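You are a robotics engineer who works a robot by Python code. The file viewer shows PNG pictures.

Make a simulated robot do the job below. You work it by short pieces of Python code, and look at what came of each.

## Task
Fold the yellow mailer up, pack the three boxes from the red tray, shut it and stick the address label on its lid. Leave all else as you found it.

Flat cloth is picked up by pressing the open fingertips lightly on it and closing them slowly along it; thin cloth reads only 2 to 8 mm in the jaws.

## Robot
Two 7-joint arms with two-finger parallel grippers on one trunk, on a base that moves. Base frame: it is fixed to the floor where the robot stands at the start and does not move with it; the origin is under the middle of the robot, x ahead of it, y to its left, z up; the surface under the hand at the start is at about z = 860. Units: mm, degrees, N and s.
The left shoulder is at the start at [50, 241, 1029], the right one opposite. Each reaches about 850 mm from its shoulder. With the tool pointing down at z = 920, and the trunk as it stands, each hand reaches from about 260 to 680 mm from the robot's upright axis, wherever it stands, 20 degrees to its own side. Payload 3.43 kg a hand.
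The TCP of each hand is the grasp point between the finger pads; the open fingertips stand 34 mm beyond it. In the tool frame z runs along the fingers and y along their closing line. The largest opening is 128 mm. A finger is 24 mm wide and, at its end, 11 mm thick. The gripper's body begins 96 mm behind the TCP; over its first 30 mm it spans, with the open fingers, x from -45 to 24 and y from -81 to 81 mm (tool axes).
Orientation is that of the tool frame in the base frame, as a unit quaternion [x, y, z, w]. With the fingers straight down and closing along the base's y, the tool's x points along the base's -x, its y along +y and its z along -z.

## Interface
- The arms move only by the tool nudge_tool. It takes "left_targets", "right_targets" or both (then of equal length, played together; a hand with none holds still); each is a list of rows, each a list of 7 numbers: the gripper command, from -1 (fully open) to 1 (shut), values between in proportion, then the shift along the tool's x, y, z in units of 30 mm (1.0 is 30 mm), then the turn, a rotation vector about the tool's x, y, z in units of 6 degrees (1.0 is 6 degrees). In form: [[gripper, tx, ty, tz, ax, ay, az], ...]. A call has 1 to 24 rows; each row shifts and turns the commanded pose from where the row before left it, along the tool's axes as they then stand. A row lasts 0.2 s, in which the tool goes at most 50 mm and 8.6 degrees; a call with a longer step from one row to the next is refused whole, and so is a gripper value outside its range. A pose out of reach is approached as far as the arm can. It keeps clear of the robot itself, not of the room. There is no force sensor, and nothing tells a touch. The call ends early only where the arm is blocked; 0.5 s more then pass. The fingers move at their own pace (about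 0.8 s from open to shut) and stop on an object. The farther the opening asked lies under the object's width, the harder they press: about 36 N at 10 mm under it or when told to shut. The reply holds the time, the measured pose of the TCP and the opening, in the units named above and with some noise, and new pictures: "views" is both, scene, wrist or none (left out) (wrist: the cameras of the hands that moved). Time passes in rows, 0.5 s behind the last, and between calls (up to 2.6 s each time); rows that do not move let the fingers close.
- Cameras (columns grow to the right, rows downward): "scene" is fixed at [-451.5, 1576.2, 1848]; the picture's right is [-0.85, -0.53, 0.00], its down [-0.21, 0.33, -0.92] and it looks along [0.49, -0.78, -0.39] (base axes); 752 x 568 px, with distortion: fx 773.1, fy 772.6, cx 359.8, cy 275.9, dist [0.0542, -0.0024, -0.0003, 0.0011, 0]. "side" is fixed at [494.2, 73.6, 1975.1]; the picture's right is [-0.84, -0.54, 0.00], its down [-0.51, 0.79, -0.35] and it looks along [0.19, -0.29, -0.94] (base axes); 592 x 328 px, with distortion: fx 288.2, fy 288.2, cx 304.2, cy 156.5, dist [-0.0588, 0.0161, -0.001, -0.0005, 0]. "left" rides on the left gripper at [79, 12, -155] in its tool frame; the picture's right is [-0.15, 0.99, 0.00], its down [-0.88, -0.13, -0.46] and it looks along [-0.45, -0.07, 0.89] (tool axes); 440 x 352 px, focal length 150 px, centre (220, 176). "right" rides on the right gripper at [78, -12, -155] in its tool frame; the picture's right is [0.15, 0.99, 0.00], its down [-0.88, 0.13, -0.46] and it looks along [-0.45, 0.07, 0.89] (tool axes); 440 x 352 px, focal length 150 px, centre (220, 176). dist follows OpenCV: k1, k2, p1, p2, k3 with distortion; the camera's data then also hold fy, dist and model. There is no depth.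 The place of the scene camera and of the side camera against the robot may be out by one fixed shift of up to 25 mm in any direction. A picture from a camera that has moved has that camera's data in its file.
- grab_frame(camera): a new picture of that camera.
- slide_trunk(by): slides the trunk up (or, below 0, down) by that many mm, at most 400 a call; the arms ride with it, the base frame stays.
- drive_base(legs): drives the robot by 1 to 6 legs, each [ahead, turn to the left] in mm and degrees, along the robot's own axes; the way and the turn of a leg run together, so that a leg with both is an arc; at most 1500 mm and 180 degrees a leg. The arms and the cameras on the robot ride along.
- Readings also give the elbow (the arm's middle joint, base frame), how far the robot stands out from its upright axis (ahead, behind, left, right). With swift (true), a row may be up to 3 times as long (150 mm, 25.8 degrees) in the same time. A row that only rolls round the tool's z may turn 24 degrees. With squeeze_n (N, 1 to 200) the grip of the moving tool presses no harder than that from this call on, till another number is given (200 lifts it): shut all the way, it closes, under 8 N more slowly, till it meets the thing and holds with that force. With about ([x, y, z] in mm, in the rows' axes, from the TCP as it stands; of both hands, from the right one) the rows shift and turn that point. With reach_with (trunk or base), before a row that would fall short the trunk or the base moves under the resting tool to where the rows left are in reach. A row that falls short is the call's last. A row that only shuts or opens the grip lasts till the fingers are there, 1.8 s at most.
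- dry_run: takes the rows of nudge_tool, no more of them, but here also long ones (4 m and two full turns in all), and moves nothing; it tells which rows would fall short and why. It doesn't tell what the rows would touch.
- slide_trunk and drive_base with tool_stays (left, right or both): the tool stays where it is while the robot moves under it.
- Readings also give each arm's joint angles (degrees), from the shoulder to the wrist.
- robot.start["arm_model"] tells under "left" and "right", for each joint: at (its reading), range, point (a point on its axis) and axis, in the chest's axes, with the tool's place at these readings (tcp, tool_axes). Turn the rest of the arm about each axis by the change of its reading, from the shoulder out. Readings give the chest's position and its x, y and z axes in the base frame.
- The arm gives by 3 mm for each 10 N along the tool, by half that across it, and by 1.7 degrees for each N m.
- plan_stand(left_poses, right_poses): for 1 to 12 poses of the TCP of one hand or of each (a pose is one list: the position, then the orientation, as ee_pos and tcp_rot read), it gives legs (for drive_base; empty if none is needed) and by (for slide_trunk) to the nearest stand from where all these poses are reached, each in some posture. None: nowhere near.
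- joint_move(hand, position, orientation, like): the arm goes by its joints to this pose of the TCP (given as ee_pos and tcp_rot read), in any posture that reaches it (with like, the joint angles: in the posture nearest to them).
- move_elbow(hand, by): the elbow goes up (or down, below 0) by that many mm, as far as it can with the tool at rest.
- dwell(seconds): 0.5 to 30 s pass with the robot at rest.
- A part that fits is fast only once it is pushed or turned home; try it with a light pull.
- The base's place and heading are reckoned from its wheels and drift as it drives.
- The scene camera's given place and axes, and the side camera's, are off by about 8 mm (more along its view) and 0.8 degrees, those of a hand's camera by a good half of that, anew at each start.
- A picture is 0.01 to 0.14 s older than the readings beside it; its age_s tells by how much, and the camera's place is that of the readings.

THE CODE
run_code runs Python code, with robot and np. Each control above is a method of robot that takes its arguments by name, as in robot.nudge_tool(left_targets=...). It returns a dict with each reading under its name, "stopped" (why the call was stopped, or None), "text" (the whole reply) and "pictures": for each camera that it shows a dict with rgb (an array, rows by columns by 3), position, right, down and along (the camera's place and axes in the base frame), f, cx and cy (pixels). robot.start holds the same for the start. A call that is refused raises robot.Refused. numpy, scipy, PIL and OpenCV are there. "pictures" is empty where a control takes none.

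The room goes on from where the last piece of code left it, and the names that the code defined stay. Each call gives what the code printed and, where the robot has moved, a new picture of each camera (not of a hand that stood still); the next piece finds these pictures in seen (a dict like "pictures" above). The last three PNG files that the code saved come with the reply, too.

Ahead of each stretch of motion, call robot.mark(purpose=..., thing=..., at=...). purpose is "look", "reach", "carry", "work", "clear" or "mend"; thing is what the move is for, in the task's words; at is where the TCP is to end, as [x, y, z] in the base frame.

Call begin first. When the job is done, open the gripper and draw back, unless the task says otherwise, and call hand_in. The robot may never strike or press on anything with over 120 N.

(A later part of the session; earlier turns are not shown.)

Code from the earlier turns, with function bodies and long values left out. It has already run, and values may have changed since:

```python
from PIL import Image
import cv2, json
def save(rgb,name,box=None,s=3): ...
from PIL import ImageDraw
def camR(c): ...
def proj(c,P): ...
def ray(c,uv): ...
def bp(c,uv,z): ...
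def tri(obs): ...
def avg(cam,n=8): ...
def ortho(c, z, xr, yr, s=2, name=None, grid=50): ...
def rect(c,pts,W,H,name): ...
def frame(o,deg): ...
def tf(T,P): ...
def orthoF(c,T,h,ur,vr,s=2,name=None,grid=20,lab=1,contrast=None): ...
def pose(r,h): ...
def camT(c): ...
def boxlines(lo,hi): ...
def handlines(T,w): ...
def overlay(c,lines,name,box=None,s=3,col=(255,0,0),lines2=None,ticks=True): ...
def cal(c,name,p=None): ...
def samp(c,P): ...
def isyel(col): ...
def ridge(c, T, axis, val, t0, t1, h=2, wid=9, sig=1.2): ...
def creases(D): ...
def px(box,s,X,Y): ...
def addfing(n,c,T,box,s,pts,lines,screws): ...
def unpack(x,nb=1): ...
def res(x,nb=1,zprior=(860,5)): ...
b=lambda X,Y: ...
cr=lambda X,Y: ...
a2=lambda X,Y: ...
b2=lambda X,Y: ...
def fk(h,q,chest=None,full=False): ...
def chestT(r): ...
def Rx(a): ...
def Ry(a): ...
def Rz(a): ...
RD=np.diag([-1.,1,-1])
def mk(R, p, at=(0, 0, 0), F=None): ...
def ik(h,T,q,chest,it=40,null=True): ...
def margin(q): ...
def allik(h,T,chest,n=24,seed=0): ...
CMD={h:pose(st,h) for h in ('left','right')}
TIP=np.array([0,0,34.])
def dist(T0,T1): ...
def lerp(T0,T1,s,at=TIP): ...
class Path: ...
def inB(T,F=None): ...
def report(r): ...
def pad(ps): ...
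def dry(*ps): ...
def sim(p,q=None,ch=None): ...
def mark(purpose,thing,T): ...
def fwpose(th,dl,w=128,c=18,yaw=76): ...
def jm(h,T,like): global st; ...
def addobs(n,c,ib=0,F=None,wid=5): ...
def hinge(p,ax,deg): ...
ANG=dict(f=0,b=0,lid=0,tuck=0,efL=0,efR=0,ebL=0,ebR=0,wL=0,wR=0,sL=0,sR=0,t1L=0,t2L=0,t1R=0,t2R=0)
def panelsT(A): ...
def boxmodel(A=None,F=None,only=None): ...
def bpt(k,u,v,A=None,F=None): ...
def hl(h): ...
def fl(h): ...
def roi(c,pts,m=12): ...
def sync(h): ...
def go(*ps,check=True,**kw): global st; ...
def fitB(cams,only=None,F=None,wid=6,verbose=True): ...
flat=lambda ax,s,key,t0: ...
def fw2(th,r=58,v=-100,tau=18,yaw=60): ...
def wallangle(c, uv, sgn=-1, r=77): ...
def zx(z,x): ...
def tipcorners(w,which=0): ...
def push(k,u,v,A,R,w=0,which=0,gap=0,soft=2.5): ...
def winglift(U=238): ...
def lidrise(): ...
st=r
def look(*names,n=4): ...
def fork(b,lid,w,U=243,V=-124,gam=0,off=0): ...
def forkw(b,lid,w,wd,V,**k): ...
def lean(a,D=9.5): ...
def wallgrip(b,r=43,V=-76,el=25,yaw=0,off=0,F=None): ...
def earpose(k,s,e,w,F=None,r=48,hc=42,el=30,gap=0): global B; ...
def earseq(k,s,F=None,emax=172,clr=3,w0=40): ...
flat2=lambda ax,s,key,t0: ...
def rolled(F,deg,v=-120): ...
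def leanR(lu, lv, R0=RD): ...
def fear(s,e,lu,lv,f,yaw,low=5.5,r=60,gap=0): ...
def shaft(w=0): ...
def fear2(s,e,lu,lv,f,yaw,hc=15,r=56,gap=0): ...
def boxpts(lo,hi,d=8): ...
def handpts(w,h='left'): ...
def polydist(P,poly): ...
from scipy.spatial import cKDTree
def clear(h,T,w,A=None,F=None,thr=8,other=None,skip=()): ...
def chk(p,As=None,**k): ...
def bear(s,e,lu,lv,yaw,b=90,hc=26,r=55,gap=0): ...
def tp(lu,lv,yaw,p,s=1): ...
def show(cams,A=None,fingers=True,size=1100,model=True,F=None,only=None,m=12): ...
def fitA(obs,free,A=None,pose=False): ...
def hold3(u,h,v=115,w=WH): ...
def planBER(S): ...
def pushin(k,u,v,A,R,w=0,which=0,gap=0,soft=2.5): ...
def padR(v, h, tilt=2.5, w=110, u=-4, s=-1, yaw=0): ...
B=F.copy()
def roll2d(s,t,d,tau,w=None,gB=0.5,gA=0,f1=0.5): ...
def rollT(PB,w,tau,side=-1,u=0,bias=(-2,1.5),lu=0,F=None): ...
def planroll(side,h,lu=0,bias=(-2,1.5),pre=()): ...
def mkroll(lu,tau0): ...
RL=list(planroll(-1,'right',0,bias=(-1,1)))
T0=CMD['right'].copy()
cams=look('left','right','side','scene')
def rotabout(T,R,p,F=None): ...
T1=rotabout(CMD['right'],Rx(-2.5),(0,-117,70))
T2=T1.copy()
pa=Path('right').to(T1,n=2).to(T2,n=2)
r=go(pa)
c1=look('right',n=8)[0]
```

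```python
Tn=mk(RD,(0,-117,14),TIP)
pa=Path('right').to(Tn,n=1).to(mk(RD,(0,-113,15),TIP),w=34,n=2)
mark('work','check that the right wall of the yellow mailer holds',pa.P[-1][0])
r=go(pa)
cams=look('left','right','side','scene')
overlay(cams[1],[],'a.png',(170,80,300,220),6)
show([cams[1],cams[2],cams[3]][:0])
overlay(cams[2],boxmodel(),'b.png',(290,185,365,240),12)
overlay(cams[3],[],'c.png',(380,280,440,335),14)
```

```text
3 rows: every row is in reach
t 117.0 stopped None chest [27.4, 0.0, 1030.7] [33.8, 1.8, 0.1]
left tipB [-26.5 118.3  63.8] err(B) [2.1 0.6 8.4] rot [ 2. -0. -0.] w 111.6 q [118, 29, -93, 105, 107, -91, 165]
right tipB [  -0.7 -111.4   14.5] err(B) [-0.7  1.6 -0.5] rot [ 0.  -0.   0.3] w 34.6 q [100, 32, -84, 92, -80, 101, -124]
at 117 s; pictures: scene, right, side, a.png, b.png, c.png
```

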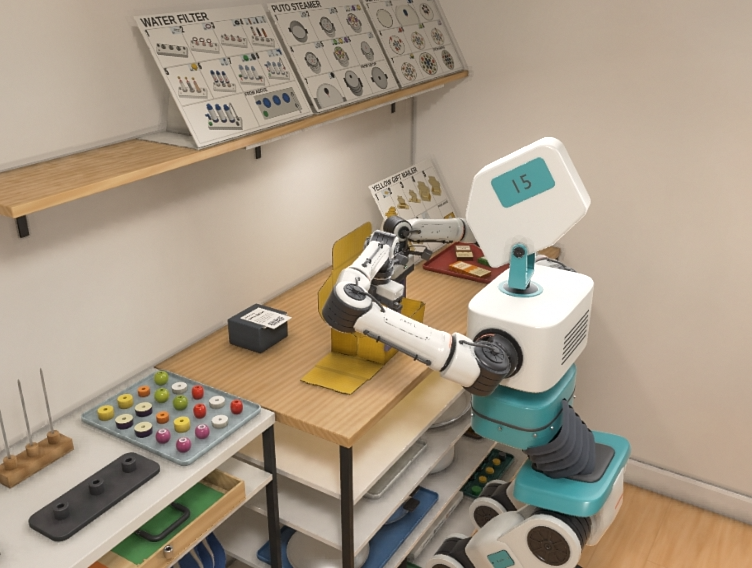

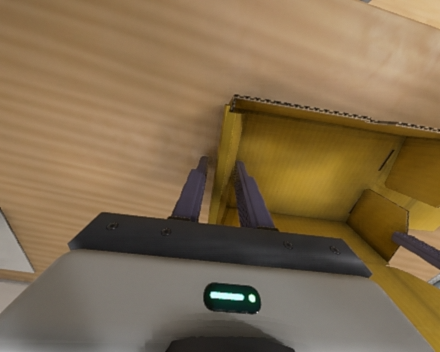

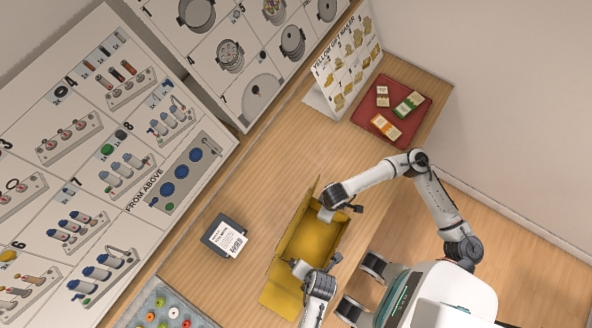

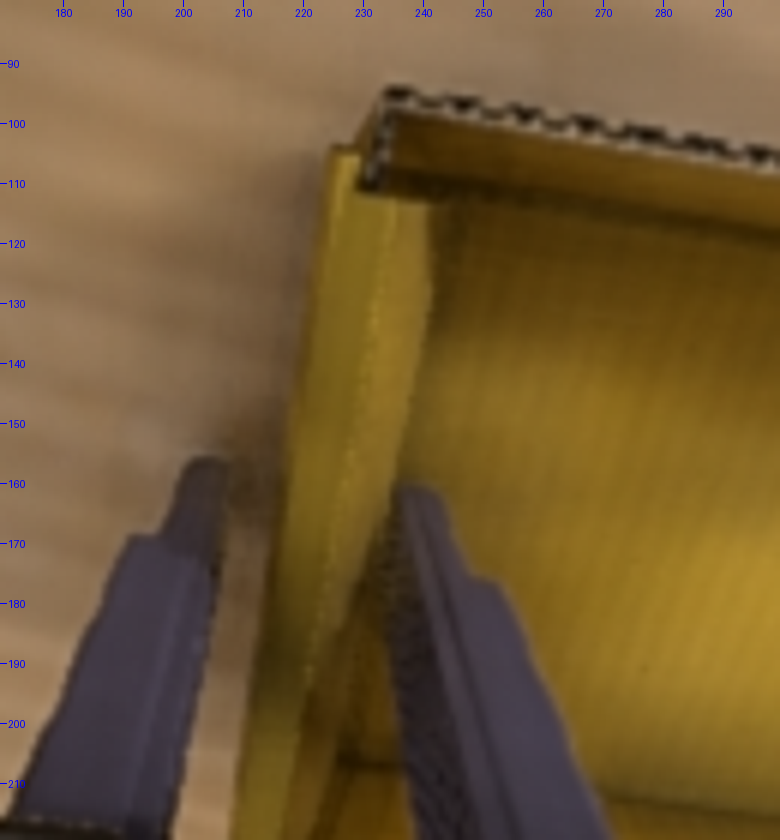

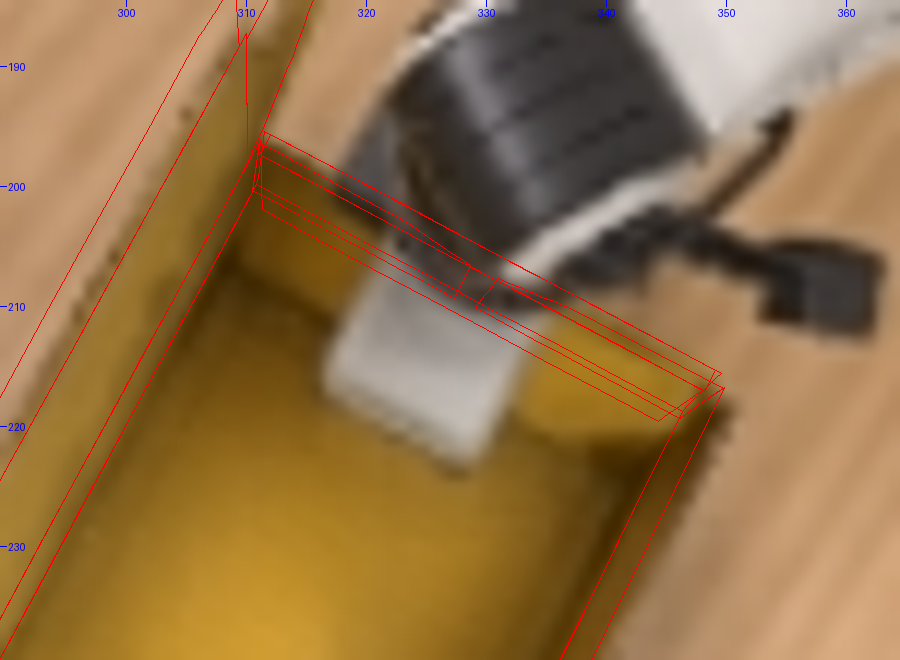

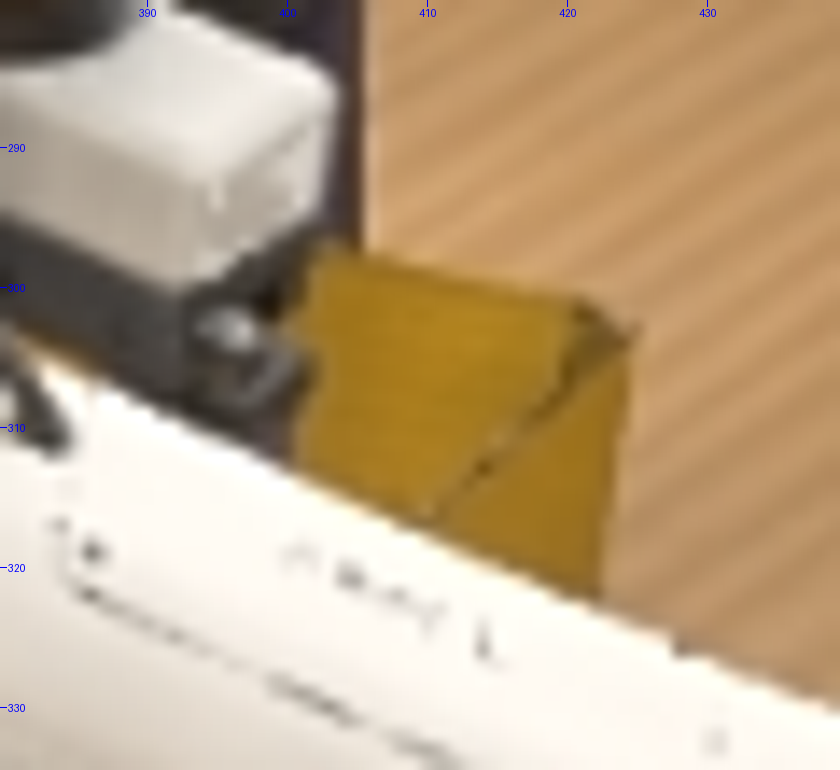

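```python
Tl=CMD['left']@np.array([[1,0,0,0],[0,1,0,-2.7],[0,0,1,0],[0,0,0,1.]])
mark('work','stand the front wall of the yellow mailer upright',Tl)
WH=105.5
r=go(Path('left').to(Tl,w=WH,n=2))
c0=look('right')[0]
T1=rotabout(mk(RD,(0,-117,17),TIP),Rx(-1.8),(0,-117,75));T2=T1.copy();T2[2,3]-=13
mark('work','press the right inner wall of the yellow mailer into its slots',T2)
r=go(Path('right').to(T1,w=12,n=2).wait(1,0),squeeze_n=14)
c1=look('right')[0]
r=go(Path('right').to(T2,n=5))
c2=look('right')[0]
ims=[overlay(c,[],None,(195,80,265,200),6) for c in (c0,c1,c2)]
I=Image.new('RGB',(sum(i.width for i in ims),ims[0].height))
for k,i in enumerate(ims): I.paste(i,(k*i.width,0))
I.save('a.png')
```

```text
2 rows: every row is in reach
t 117.9 stopped None chest [26.6, 1.3, 1031.1] [33.8, 1.8, 0.1]
left tipB [-25.2 118.2  63. ] err(B) [0.6 0.9 7.1] rot [ 2.3 -0.  -0. ] w 106.2 q [118, 29, -93, 105, 107, -91, 165]
right tipB [  -0.7 -111.6   14.4] err(B) [-0.7  1.4 -0.6] rot [ 0.  -0.   0.3] w 34.6 q [100, 32, -84, 92, -80, 101, -124]
3 rows: every row is in reach
t 120.0 stopped None chest [26.6, 1.5, 1031.1] [33.8, 1.8, 0.1]
left tipB [-25.1 118.4  63. ] err(B) [0.6 1.2 7.1] rot [ 2.3  0.1 -0. ] w 106.0 q [118, 29, -93, 105, 107, -91, 165]
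right tipB [  -0.  -115.5   15.3] err(B) [-0.1  2.9 -1.7] rot [-0.8 -0.1  0. ] w 8.9 q [101, 32, -84, 92, -81, 102, -124]
5 rows: every row is in reach
t 121.3 stopped None chest [25.9, 0.1, 1031.0] [33.8, 1.8, 0.1]
left tipB [-25.3 118.3  63.3] err(B) [0.7 1.  7.5] rot [ 1.9  0.  -0. ] w 106.0 q [118, 29, -93, 105, 107, -91, 164]
right tipB [   0.4 -115.9   11.4] err(B) [0.2 2.2 7.4] rot [-1.2 -0.4  0.3] w 9.2 q [100, 33, -84, 93, -81, 101, -124]
at 121 s; pictures: scene, right, left, side, a.png
```

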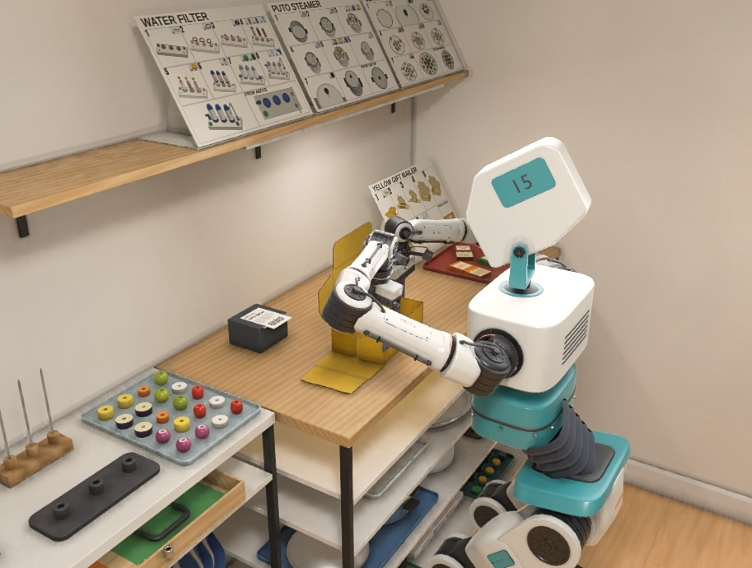

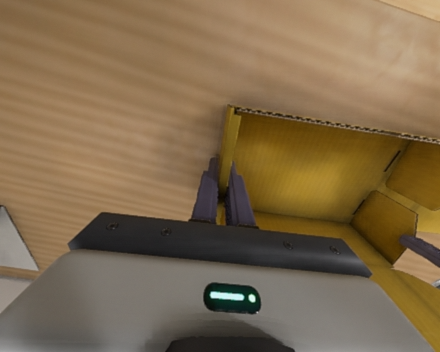

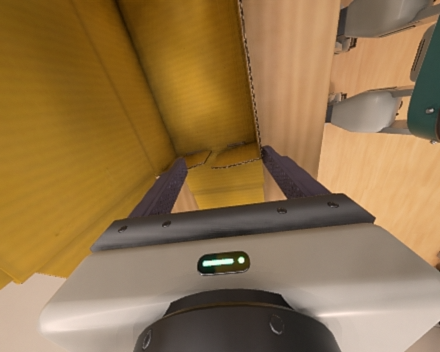

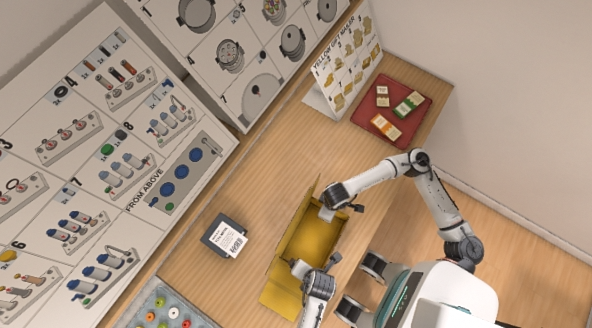

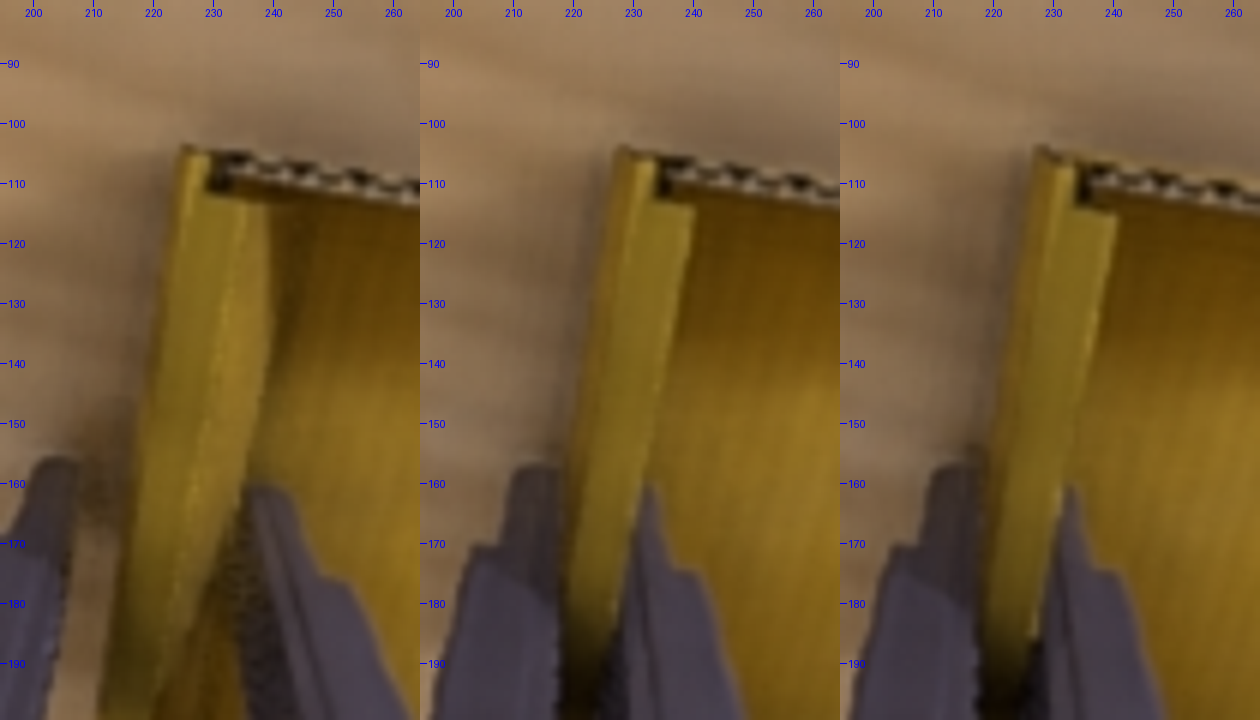

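```python
pa=Path('right').to(mk(RD,(0,-117,12),TIP),w=8,n=1).to(mk(RD,(0,-114,14),TIP),w=30,n=2)
mark('work','check that the right wall of the yellow mailer holds',pa.P[-1][0])
r=go(pa)
cams=look('left','right','side','scene')
overlay(cams[1],[],'a.png',(170,80,300,220),6)
overlay(cams[2],[],'b.png',(290,185,365,240),12)
```

```text
3 rows: every row is in reach
t 122.4 stopped None chest [28.7, -0.7, 1030.2] [33.8, 1.8, 0.1]
left tipB [-25.3 118.2  63.3] err(B) [0.8 0.8 7.5] rot [ 1.8 -0.  -0. ] w 106.0 q [118, 29, -93, 105, 107, -91, 165]
right tipB [  -1.4 -113.8   14.2] err(B) [-1.6  0.2  0.2] rot [ 0.1 -0.2 -0.1] w 30.1 q [100, 32, -84, 92, -81, 101, -124]
at 122 s; pictures: scene, right, side, a.png, b.png
```

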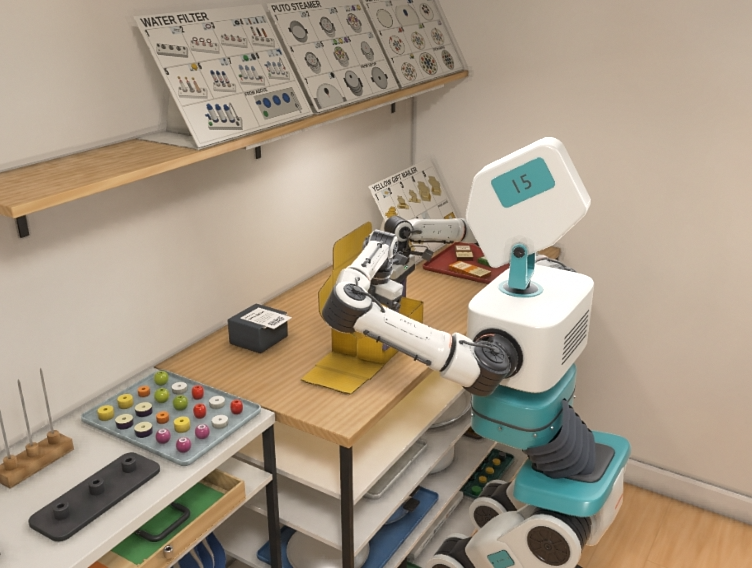

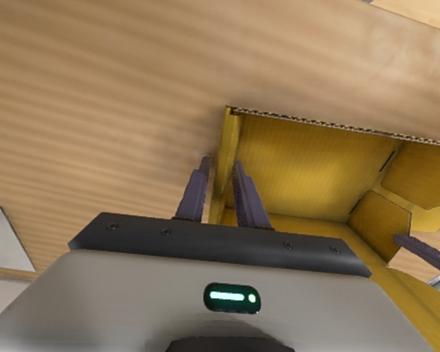

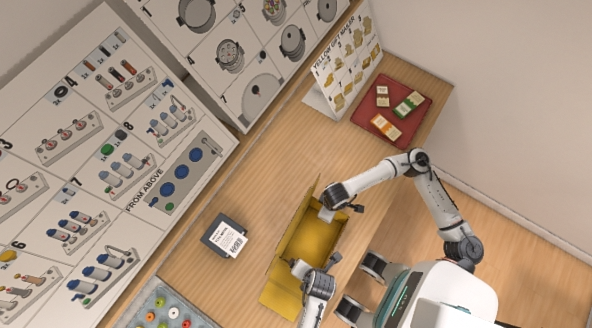

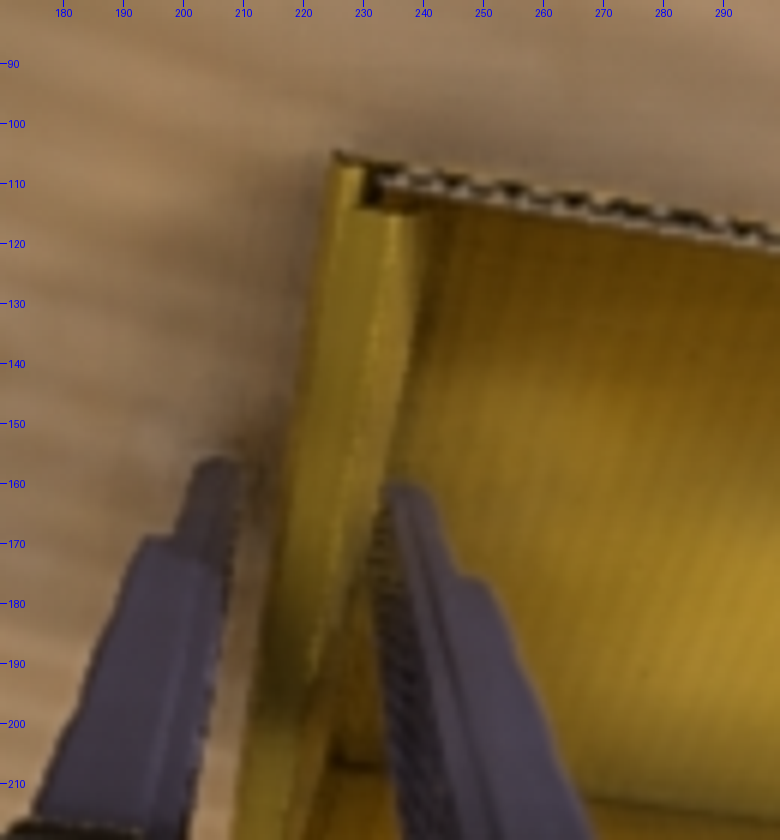

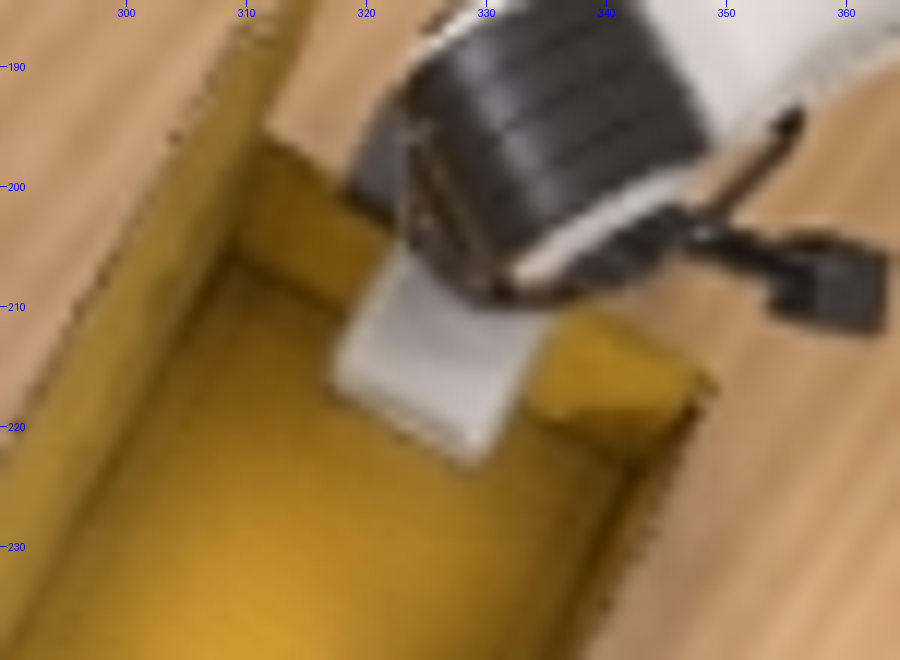

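```python
ANG.update(f=90,b=90,lid=-1,wR=-3,wL=0)
Tp1=rotabout(mk(RD,(14,-117,17),TIP),Rx(-2.5),(14,-117,75))
def hdist(Ta,wa,Tb,wb):
    A_=tf(Ta,np.concatenate(list(handpts(wa,'left').values())));Bp=tf(Tb,np.concatenate(list(handpts(wb,'right').values())))
    return cKDTree(A_).query(Bp)[0].min()
def toppress(lu,lv,yaw,u=-44,v=-113,h=80.5,s=1):
    R=leanR(lu,s*lv,Rz(s*yaw)@RD)
    # lowest point of the closed tip face along the line v=const
    g=np.array([(x,y,34.) for x in np.linspace(-12,12,49) for y in np.linspace(-11,11,45)])-TIP
    P=g@R.T;m=np.abs(P[:,1]-s*2)<0.4;at=g[m][np.argmin(P[m,2])]+TIP
    return mk(R,(u,s*v,h),at)
q0=np.array(st['left_joint angles']);ch=chestT(st);res=[]
for lu in (-30,-20,-10,0):
  for lv in (20,26,32,40):
    for yaw in (30,50,70,90):
        T=toppress(lu,lv,yaw);q,e=ik('left',T,q0,ch,30)
        res.append((round(hdist(T,0,Tp1,9)),lu,lv,yaw,round(margin(q)),round(e),clear('left',T,0,skip=('sR','t1R','t2R','efR'),other=(Tp1+np.array([[0,0,0,0],[0,0,0,0],[0,0,0,999],[0,0,0,0]]),9),thr=12)))
for x in sorted(res,key=lambda x:(x[2],-x[0])):
    if x[0]>12: print(x)
```

```text
(18, -30, 26, 90, 0, 65, [])
(22, -30, 32, 90, 0, 27, [])
(19, -30, 32, 70, 0, 4, [])
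(21, -30, 40, 50, 13, 0, [])
(20, -30, 40, 90, 0, 5, [])
(19, -30, 40, 70, 2, 0, [])
at 122 s; pictures: none, as the robot has not moved
```

```python
Tp1=rotabout(mk(RD,(20,-117,42),TIP),Rx(-2.5),(20,-117,77))
G=np.array([(x,y,34.) for x in np.linspace(-12,12,49) for y in np.linspace(-11,11,45)])-TIP
def envelope(R,s=1):
    P=G@R.T;vs=np.arange(-14,14.1,1);o=[]
    for v in vs:
        m=np.abs(P[:,1]*s-v)<0.5
        if m.any(): o.append((v,P[m,2].min(),P[m][np.argmin(P[m,2]),0]))
    return np.array(o)
far=Tp1.copy();far[2,3]+=999
res=[]
for lu in (-50,-40,-30,-20,-10,0):
  for lv in (15,22,30,40,50,60):
    for yaw in (0,20,45,70,90):
        R=leanR(lu,lv,Rz(yaw)@RD);E_=envelope(R);i=np.argmin(E_[:,1]);j=max(i-8,0)
        slope=np.degrees(np.arctan2(E_[j,1]-E_[i,1],E_[i,0]-E_[j,0]))
        T=mk(R,(-44-E_[i,2],-111-E_[i,0],80.5-E_[i,1]),TIP);q,e=ik('left',T,q0,ch,30)
        if e<1 and margin(q)>6:
            d=hdist(T,0,Tp1,9)
            if d>20: res.append((round(slope),round(d),lu,lv,yaw,round(margin(q)),clear('left',T,0,skip=('sR','t1R','t2R','efR'),other=(far,9),thr=10)))
for x in sorted(res): print(x)
```

```text
(0, 37, -50, 50, 45, 17, [])
(4, 48, -30, 60, 20, 23, ['tip-f 10'])
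(9, 24, -50, 15, 0, 11, [])
(10, 32, -20, 50, 20, 31, [])
(11, 31, -40, 50, 45, 16, [])
(14, 44, -50, 60, 45, 17, [])
(15, 22, -50, 22, 0, 15, [])
(20, 21, -50, 30, 0, 20, [])
(21, 25, -40, 40, 70, 7, [])
(23, 33, -30, 50, 45, 17, [])
(23, 38, -50, 50, 70, 15, [])
(28, 34, -50, 40, 0, 26, [])
(28, 42, -40, 60, 45, 20, [])
(33, 36, -40, 50, 70, 11, [])
(34, 35, -20, 60, 20, 27, [])
(36, 34, -30, 60, 45, 21, [])
(36, 37, -50, 60, 70, 18, [])
(39, 34, -50, 50, 0, 21, [])
(39, 35, -50, 50, 90, 9, [])
(43, 30, -30, 50, 0, 29, [])
(43, 33, -40, 50, 90, 6, [])
(44, 31, -40, 50, 0, 24, [])
(45, 35, -40, 60, 70, 14, [])
(47, 20, -20, 50, 0, 34, [])
(47, 32, -50, 60, 0, 18, [])
(48, 20, -10, 60, 20, 32, [])
(48, 25, -20, 60, 45, 27, [])
(50, 32, -30, 60, 70, 9, [])
(50, 34, -50, 60, 90, 13, [])
(51, 33, -50, 50, 20, 21, [])
(52, 26, -30, 50, 20, 28, [])
(52, 31, -40, 60, 0, 22, [])
(53, 29, -40, 50, 20, 24, [])
(55, 32, -40, 60, 90, 9, [])
(56, 29, -30, 60, 0, 26, [])
(57, 25, 0, 60, 0, 36, ['tip-f 8'])
(58, 21, -10, 60, 0, 36, [])
(58, 26, 0, 60, 90, 11, [])
(59, 25, -50, 40, 45, 13, [])
(59, 29, -20, 60, 0, 31, [])
(59, 31, -50, 60, 20, 18, [])
(63, 28, -40, 60, 20, 22, [])
at 122 s; pictures: none, as the robot has not moved
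```

```python
Rt=leanR(-28,54,Rz(27)@RD);E_=envelope(Rt);i=np.argmin(E_[:,1]);print(np.round(E_[max(i-14,0):i+3],1).tolist())
def tpress(h,v=-109,u=-40): return mk(Rt,(u-E_[i,2],v-E_[i,0],h-E_[i,1]),TIP)
pr=Path('right').to(Tp1,w=13,n=3).wait(1,0)
Tup=CMD['left'].copy();Tup[2,3]+=26
pl=Path('left').via([Tup,mk(leanR(-17,27,Rz(62)@RD),(-32,25,112),TIP),tpress(108,-100),tpress(90)],w=0,v=32,a=7.5)
pl.P[0]=(pl.P[0][0],WH)
chk(pl,other=(Tp1,9),thr=12);sim(pl);sim(pr);dry(pl)
```

```text
[[-4.0, -1.1, -11.2], [-3.0, -3.1, -12.4], [-2.0, -4.7, -13.0], [-1.0, -6.4, -13.6], [0.0, -8.0, -14.1], [1.0, -8.3, -11.9], [2.0, -8.5, -9.6], [3.0, -8.7, -7.3], [4.0, -8.9, -5.1], [5.0, -9.1, -3.3], [6.0, -9.3, -1.0], [7.0, -9.5, 1.3], [8.0, -9.7, 3.5], [9.0, -9.9, 5.8], [10.0, -10.1, 7.6]]
0 [-28, 107, 82] 106 ['tip-f 3', 'tip-efL 4']
1 [-29, 87, 91] 86 ['tip-f 1', 'tip-efL 8']
2 [-30, 66, 98] 77 ['tip-f 6']
3 [-31, 45, 104] 67 ['tip-f 11']
4 [-33, 23, 109] 58 []
5 [-35, 0, 112] 48 []
6 [-38, -23, 114] 38 []
7 [-40, -47, 115] 29 []
8 [-43, -71, 116] 19 []
9 [-46, -96, 115] 10 []
10 [-48, -119, 100] 0 ['tip-t1R 12', 'tip-t2R 12']
[(11, 0), (14, 0), (17, 0), (19, 0), (22, 0), (24, 0), (26, 0), (27, 0), (26, 0), (26, 0), (27, 0)] [105.  24. -89. 117.  69. -44. 141.]
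[(14, 0), (14, 0), (14, 0), (15, 0)] [ 110.   29.  -94.   84.  -74.  100. -129.]
11 rows: every row is in reach
at 122 s; pictures: scene, side
```

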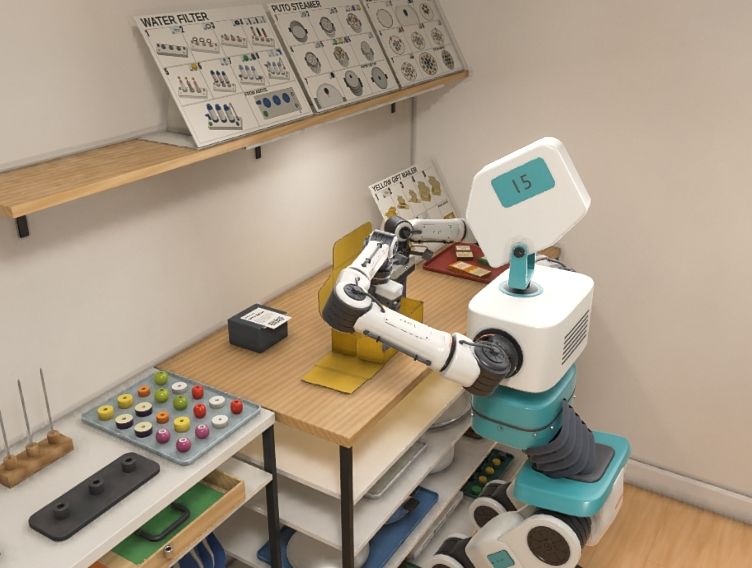

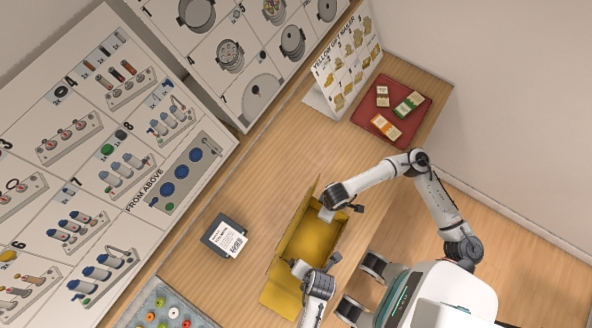

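```python
mark('work','press the right inner wall of the yellow mailer out against the ears',Tp1)
r=go(pr,squeeze_n=15)
Tup=CMD['left'].copy();Tup[2,3]+=46
pl=Path('left').via([Tup,mk(leanR(-17,27,Rz(62)@RD),(-32,20,122),TIP),tpress(108,-98),tpress(90)],w=0,v=30,a=7.5)
n=len(pl.P)
for k in range(n): pl.P[k]=(pl.P[k][0],float(np.clip(WH*(1-k/(n-4)),0,WH)))
chk(pl,thr=12)
mark('reach','top of the right inner wall of the yellow mailer',pl.P[-1][0])
r=go(pl)
cams=look('left','right','side','scene')
show([cams[0],cams[1]],only=['sR','t2R','efR'],m=20,size=900)
```

```text
4 rows: every row is in reach
t 124.0 stopped None chest [26.5, -1.1, 1030.3] [33.8, 1.8, 0.1]
left tipB [-25.1 117.9  63.3] err(B) [0.9 0.6 7.5] rot [ 1.8 -0.  -0. ] w 106.1 q [118, 29, -93, 105, 107, -91, 164]
right tipB [  18.4 -117.7   40.3] err(B) [-1.6  0.5 -1.7] rot [-0.5 -0.  -0.2] w 9.4 q [106, 29, -88, 84, -78, 103, -128]
0 [-27, 116, 84] 106 ['tip-f 4', 'tip-efL 4']
1 [-28, 98, 103] 92 []
2 [-29, 77, 110] 79 []
3 [-30, 56, 114] 66 []
4 [-32, 35, 117] 53 []
5 [-34, 13, 119] 40 []
6 [-36, -8, 120] 26 []
7 [-38, -30, 120] 13 []
8 [-41, -52, 120] 0 []
9 [-43, -74, 118] 0 []
10 [-46, -98, 116] 0 []
11 [-48, -119, 100] 0 ['tip-t1R 12', 'tip-t2R 12']
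12 rows: every row is in reach
t 127.1 stopped None chest [27.9, 0.4, 1028.1] [33.8, 1.8, 0.1]
left tipB [ -49.4 -120.7   99.2] err(B) [-1.7 -1.9 -0.6] rot [-0.4 -0.   0.2] w 0.1 q [103, 23, -86, 117, 70, -47, 139]
right tipB [  18.3 -116.7   40.3] err(B) [-1.8  1.4 -1.7] rot [-0.7 -0.2 -0.3] w 8.9 q [106, 29, -88, 84, -78, 103, -128]
at 127 s; pictures: scene, right, left, side, a.png, b.png
```

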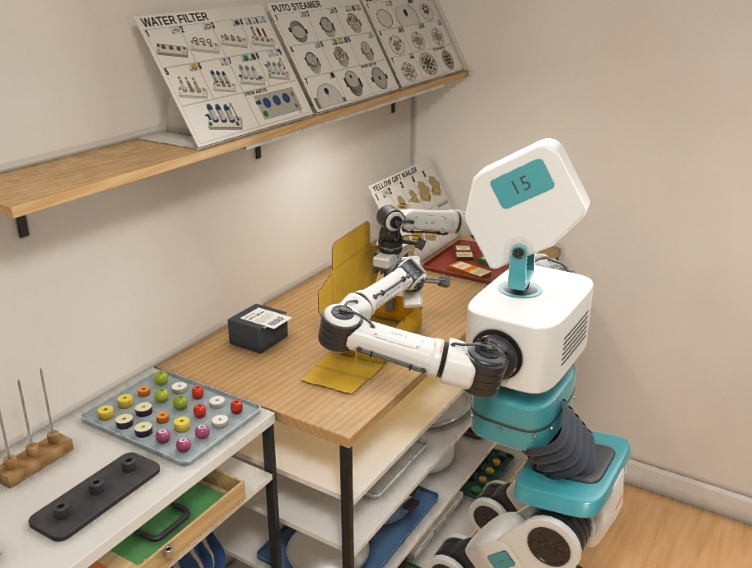

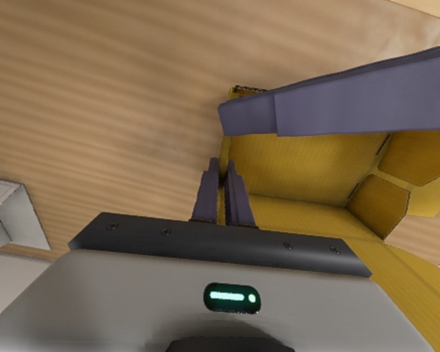

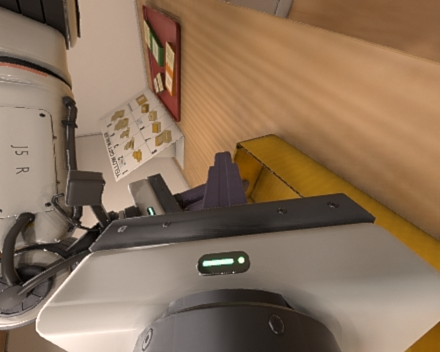

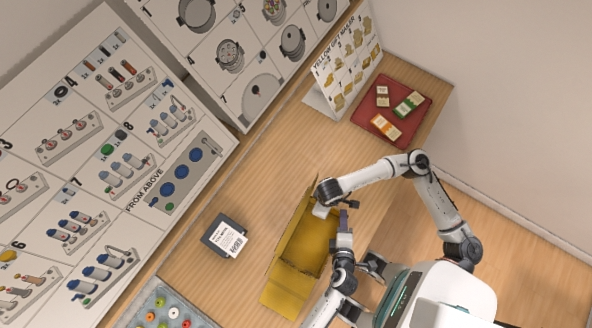

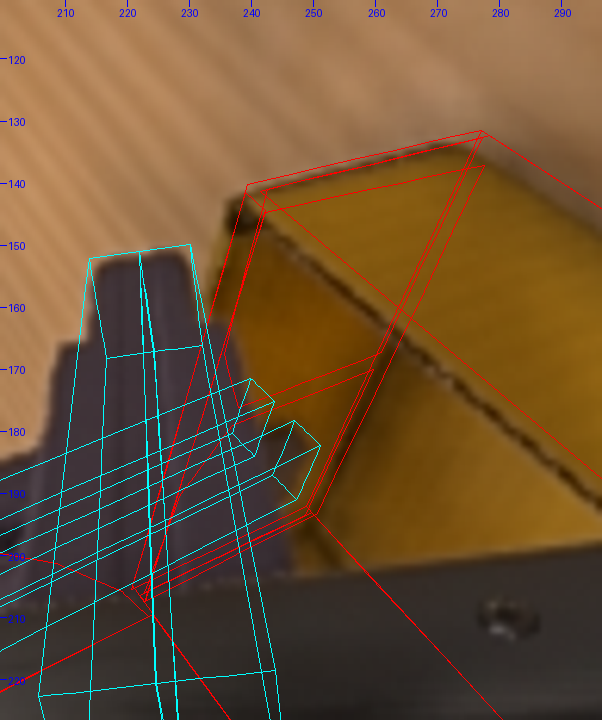

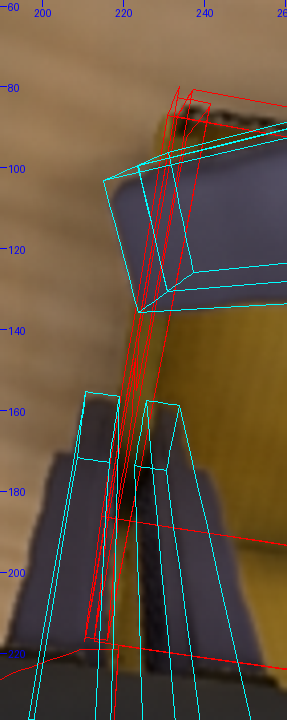

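```python
show([cams[1],cams[2],cams[3]],m=12)
```

```text
at 127 s; pictures: a.png, b.png, c.png
```

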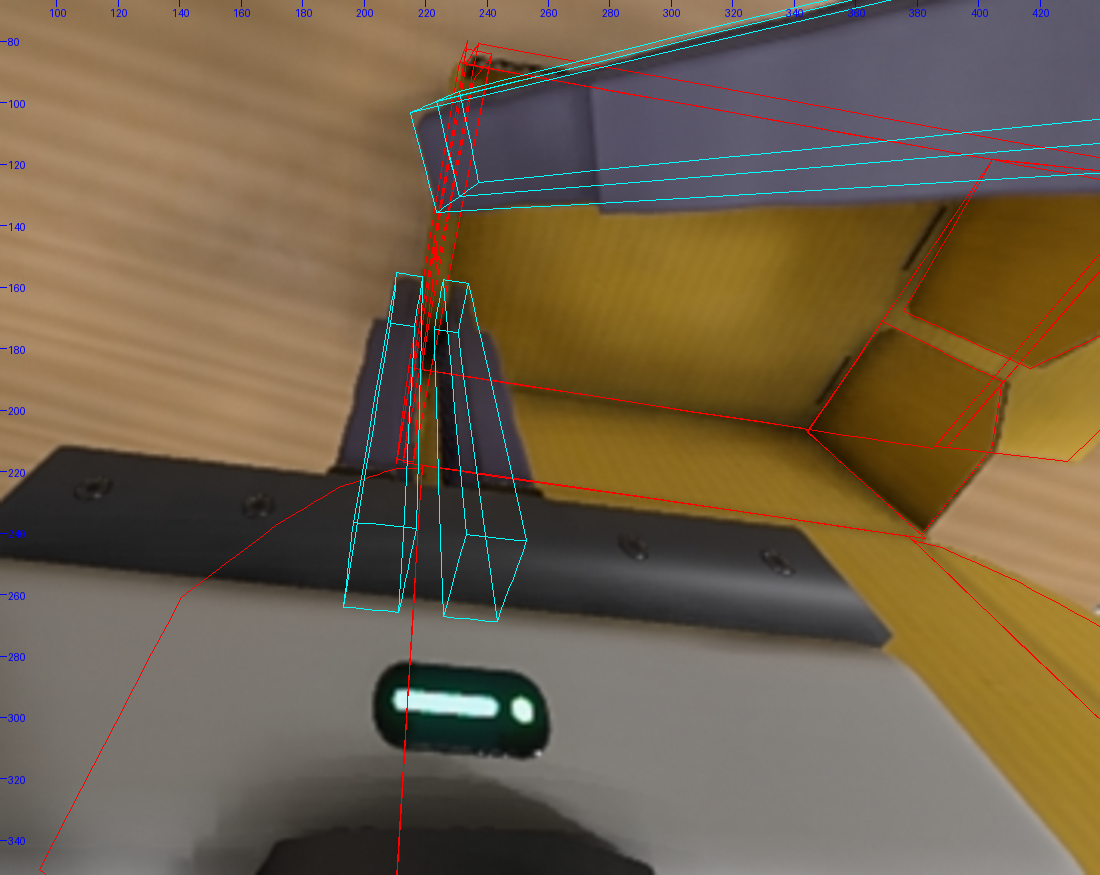

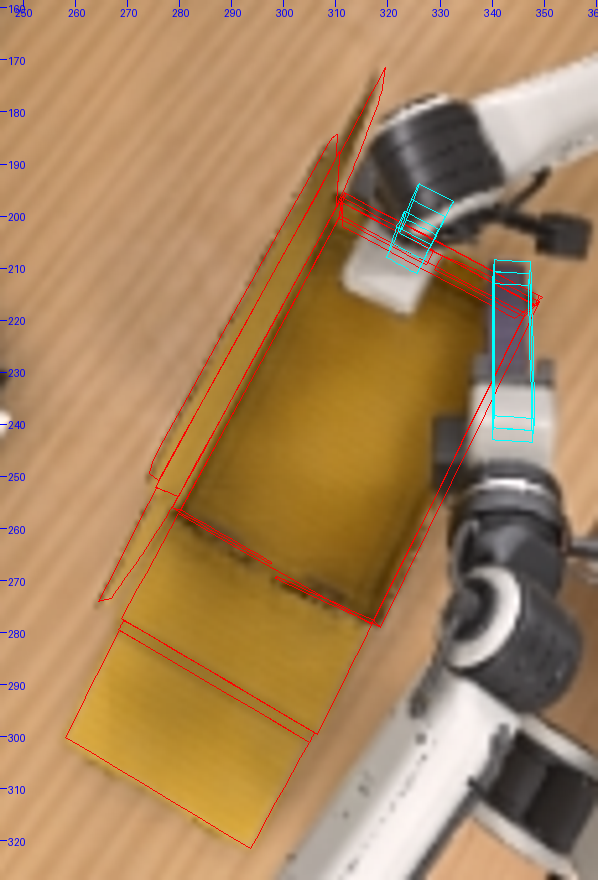

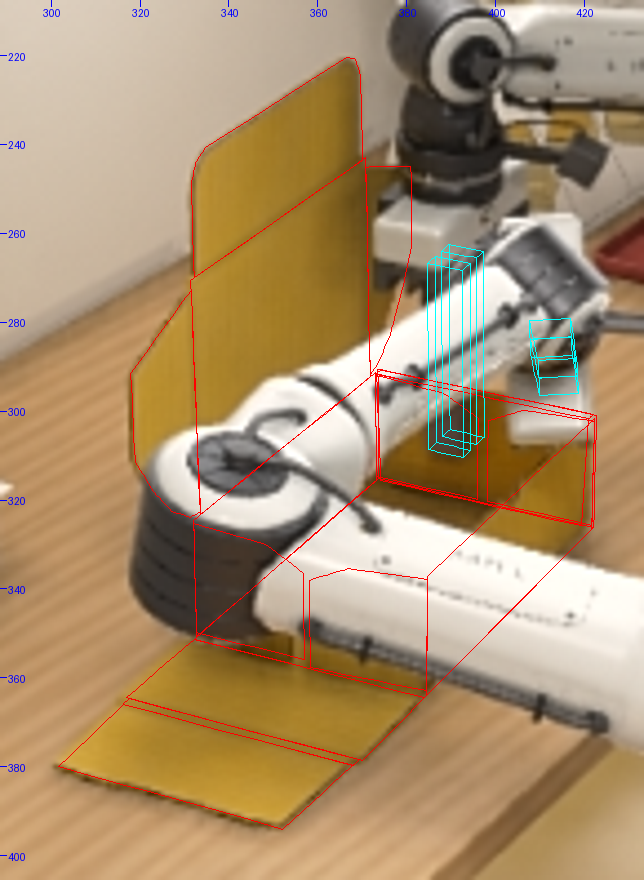

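```python
T2=CMD['right'].copy();T2[2,3]-=7
pl=Path('left').to(tpress(81),n=2).to(tpress(72.5),n=4)
pr=Path('right').wait(2).to(T2,n=4)
mark('work','press the top of the right inner wall of the yellow mailer down',pl.P[-1][0])
r=go(pl,pr)
print(r['text'])
cams=look('left','right')
overlay(cams[0],[],'a.png',(200,120,300,215),9);overlay(cams[1],[],'b.png',(190,70,280,200),7)
```

```text
6 rows: every row is in reach
t 128.5 stopped None chest [26.9, -0.1, 1027.5] [33.8, 1.8, 0.1]
left tipB [ -47.3 -119.6   91.7] err(B) [ 0.2 -0.3  8.6] rot [1.1 0.  0.6] w 0.1 q [101, 24, -88, 118, 66, -45, 141]
right tipB [  18.4 -116.2   40.1] err(B) [-1.7  1.9  5.1] rot [-0.8 -0.2 -0.3] w 9.1 q [106, 29, -88, 84, -78, 102, -128]
clock: 128.5
left_ee_pos: [445.8, -128.3, 969.9]
left_tcp_rot: [-0.237, 0.846, -0.469, 0.086]
left_gripper_width: 0.1
left_joint angles: [101.4, 24.1, -87.6, 118.2, 65.6, -44.7, 141.3]
left_elbow: [362.8, 349.9, 1085.1]
right_ee_pos: [523.3, -143.9, 933.8]
right_tcp_rot: [-0.045, 0.999, -0.015, 0.002]
right_gripper_width: 9.1
right_joint angles: [105.9, 28.8, -87.8, 84.3, -78.0, 102.4, -128.3]
right_elbow: [347.0, -369.4, 1105.1]
left joints allow a turn about the tool's z of: [360.0, -70.0]
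right joints allow a turn about the tool's z of: [320.0, -40.0]
trunk travel left (down, up): [-201.0, 200.0]
robot x, y, heading: [33.8, 1.8, 0.1]
stands out: [542.0, 280.0, 404.0, 436.0]
chest position: [26.9, -0.1, 1027.5]
chest axes: [[1.0, 0.0001, 0.0017], [-0.0001, 1.0, -0.0003], [-0.0017, 0.0003, 1.0]]
at 128 s; pictures: scene, left, side, a.png, b.png
```

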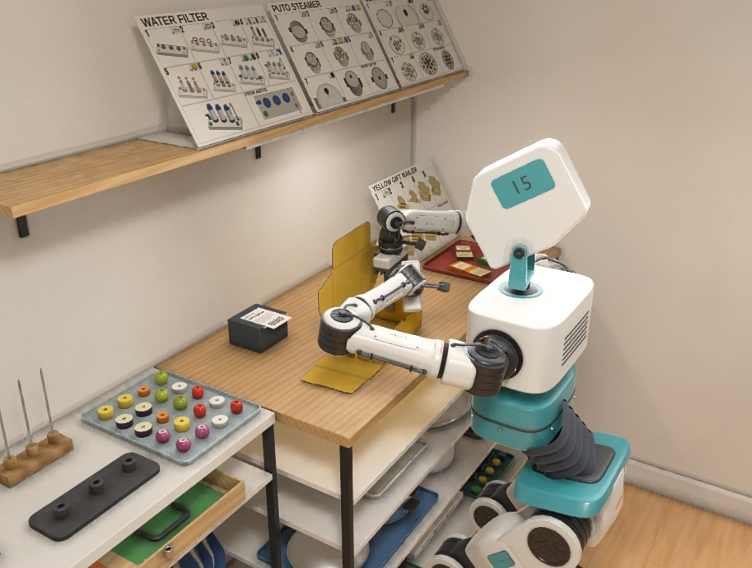

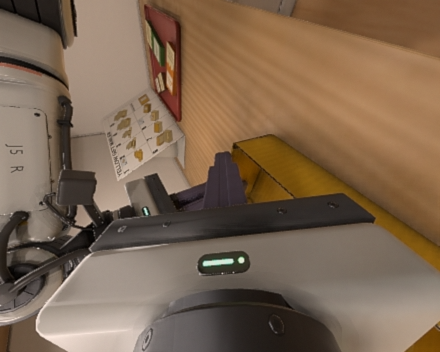

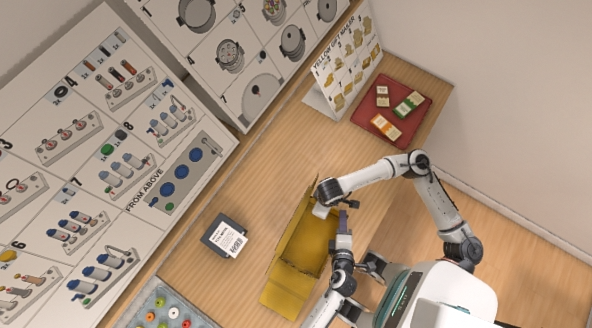

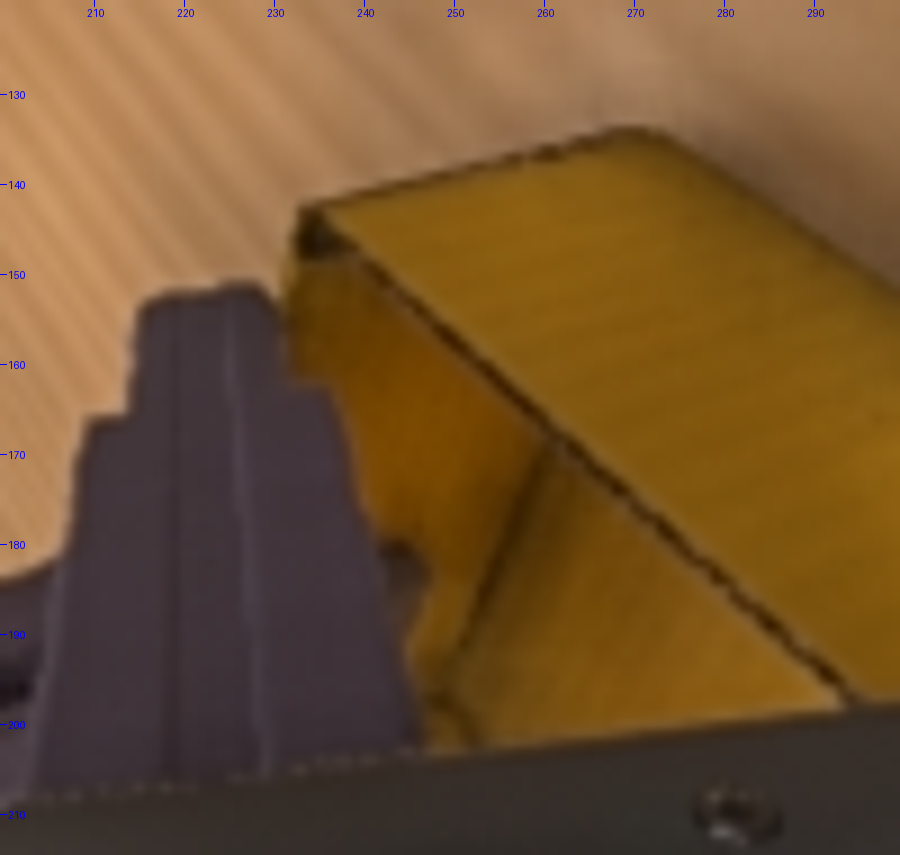

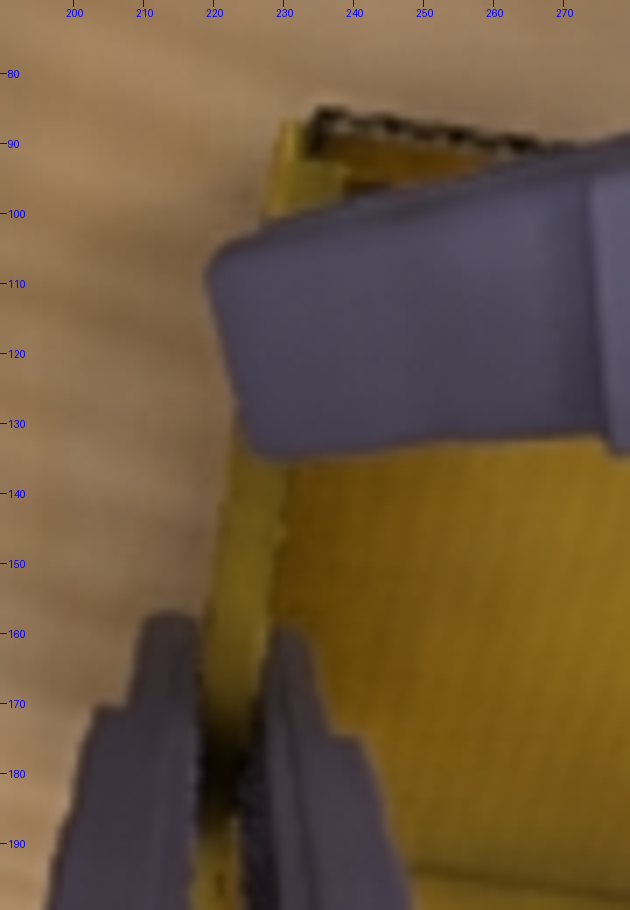

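```python
def camz(k,n=12):
    P=np.array([robot.grab_frame(camera=k)['pictures'][k]['position'] for i in range(n)]);return np.round(P.mean(0),2),np.round(P.std(0),2)
print(camz('left'),camz('right'))
cl=look('left',n=24)[0];cs=look('scene',n=16)[0]
# view of the right inner wall plane (u across, h up) from the left camera
def wallview(c,v,name,s=7,ur=(-80,80),hr=(-15,90),F=None):
    F=B if F is None else F
    U,Hh=np.meshgrid(np.arange(ur[1],ur[0],-1/s),np.arange(hr[1],hr[0],-1/s))
    uv=np.nan_to_num(proj(c,tf(F,np.stack([U,np.full_like(U,v),Hh],-1)))).astype(np.float32)
    im=cv2.remap(c['rgb'],uv[...,0],uv[...,1],cv2.INTER_CUBIC);im=np.clip(im.astype(float)*1.8,0,255).astype(np.uint8)
    I=Image.fromarray(im);d=ImageDraw.Draw(I)
    for u in range(-70,80,10):
        for h in range(0,90,10):
            x,y=(ur[1]-u)*s,(hr[1]-h)*s;d.line([x-2,y,x+2,y],fill=(0,0,255));d.line([x,y-2,x,y+2],fill=(0,0,255))
        d.text(((ur[1]-u)*s-6,2),str(u),fill=(0,0,255))
    I.save(name)
wallview(cl,-112.5,'a.png');wallview(cs,-112.5,'b.png')
```

```text
(array([ 315.2,  -44.7, 1050.1]), array([0., 0., 0.])) (array([ 447.8, -157.6, 1088.3]), array([0., 0., 0.]))
at 128 s; pictures: a.png, b.png
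```

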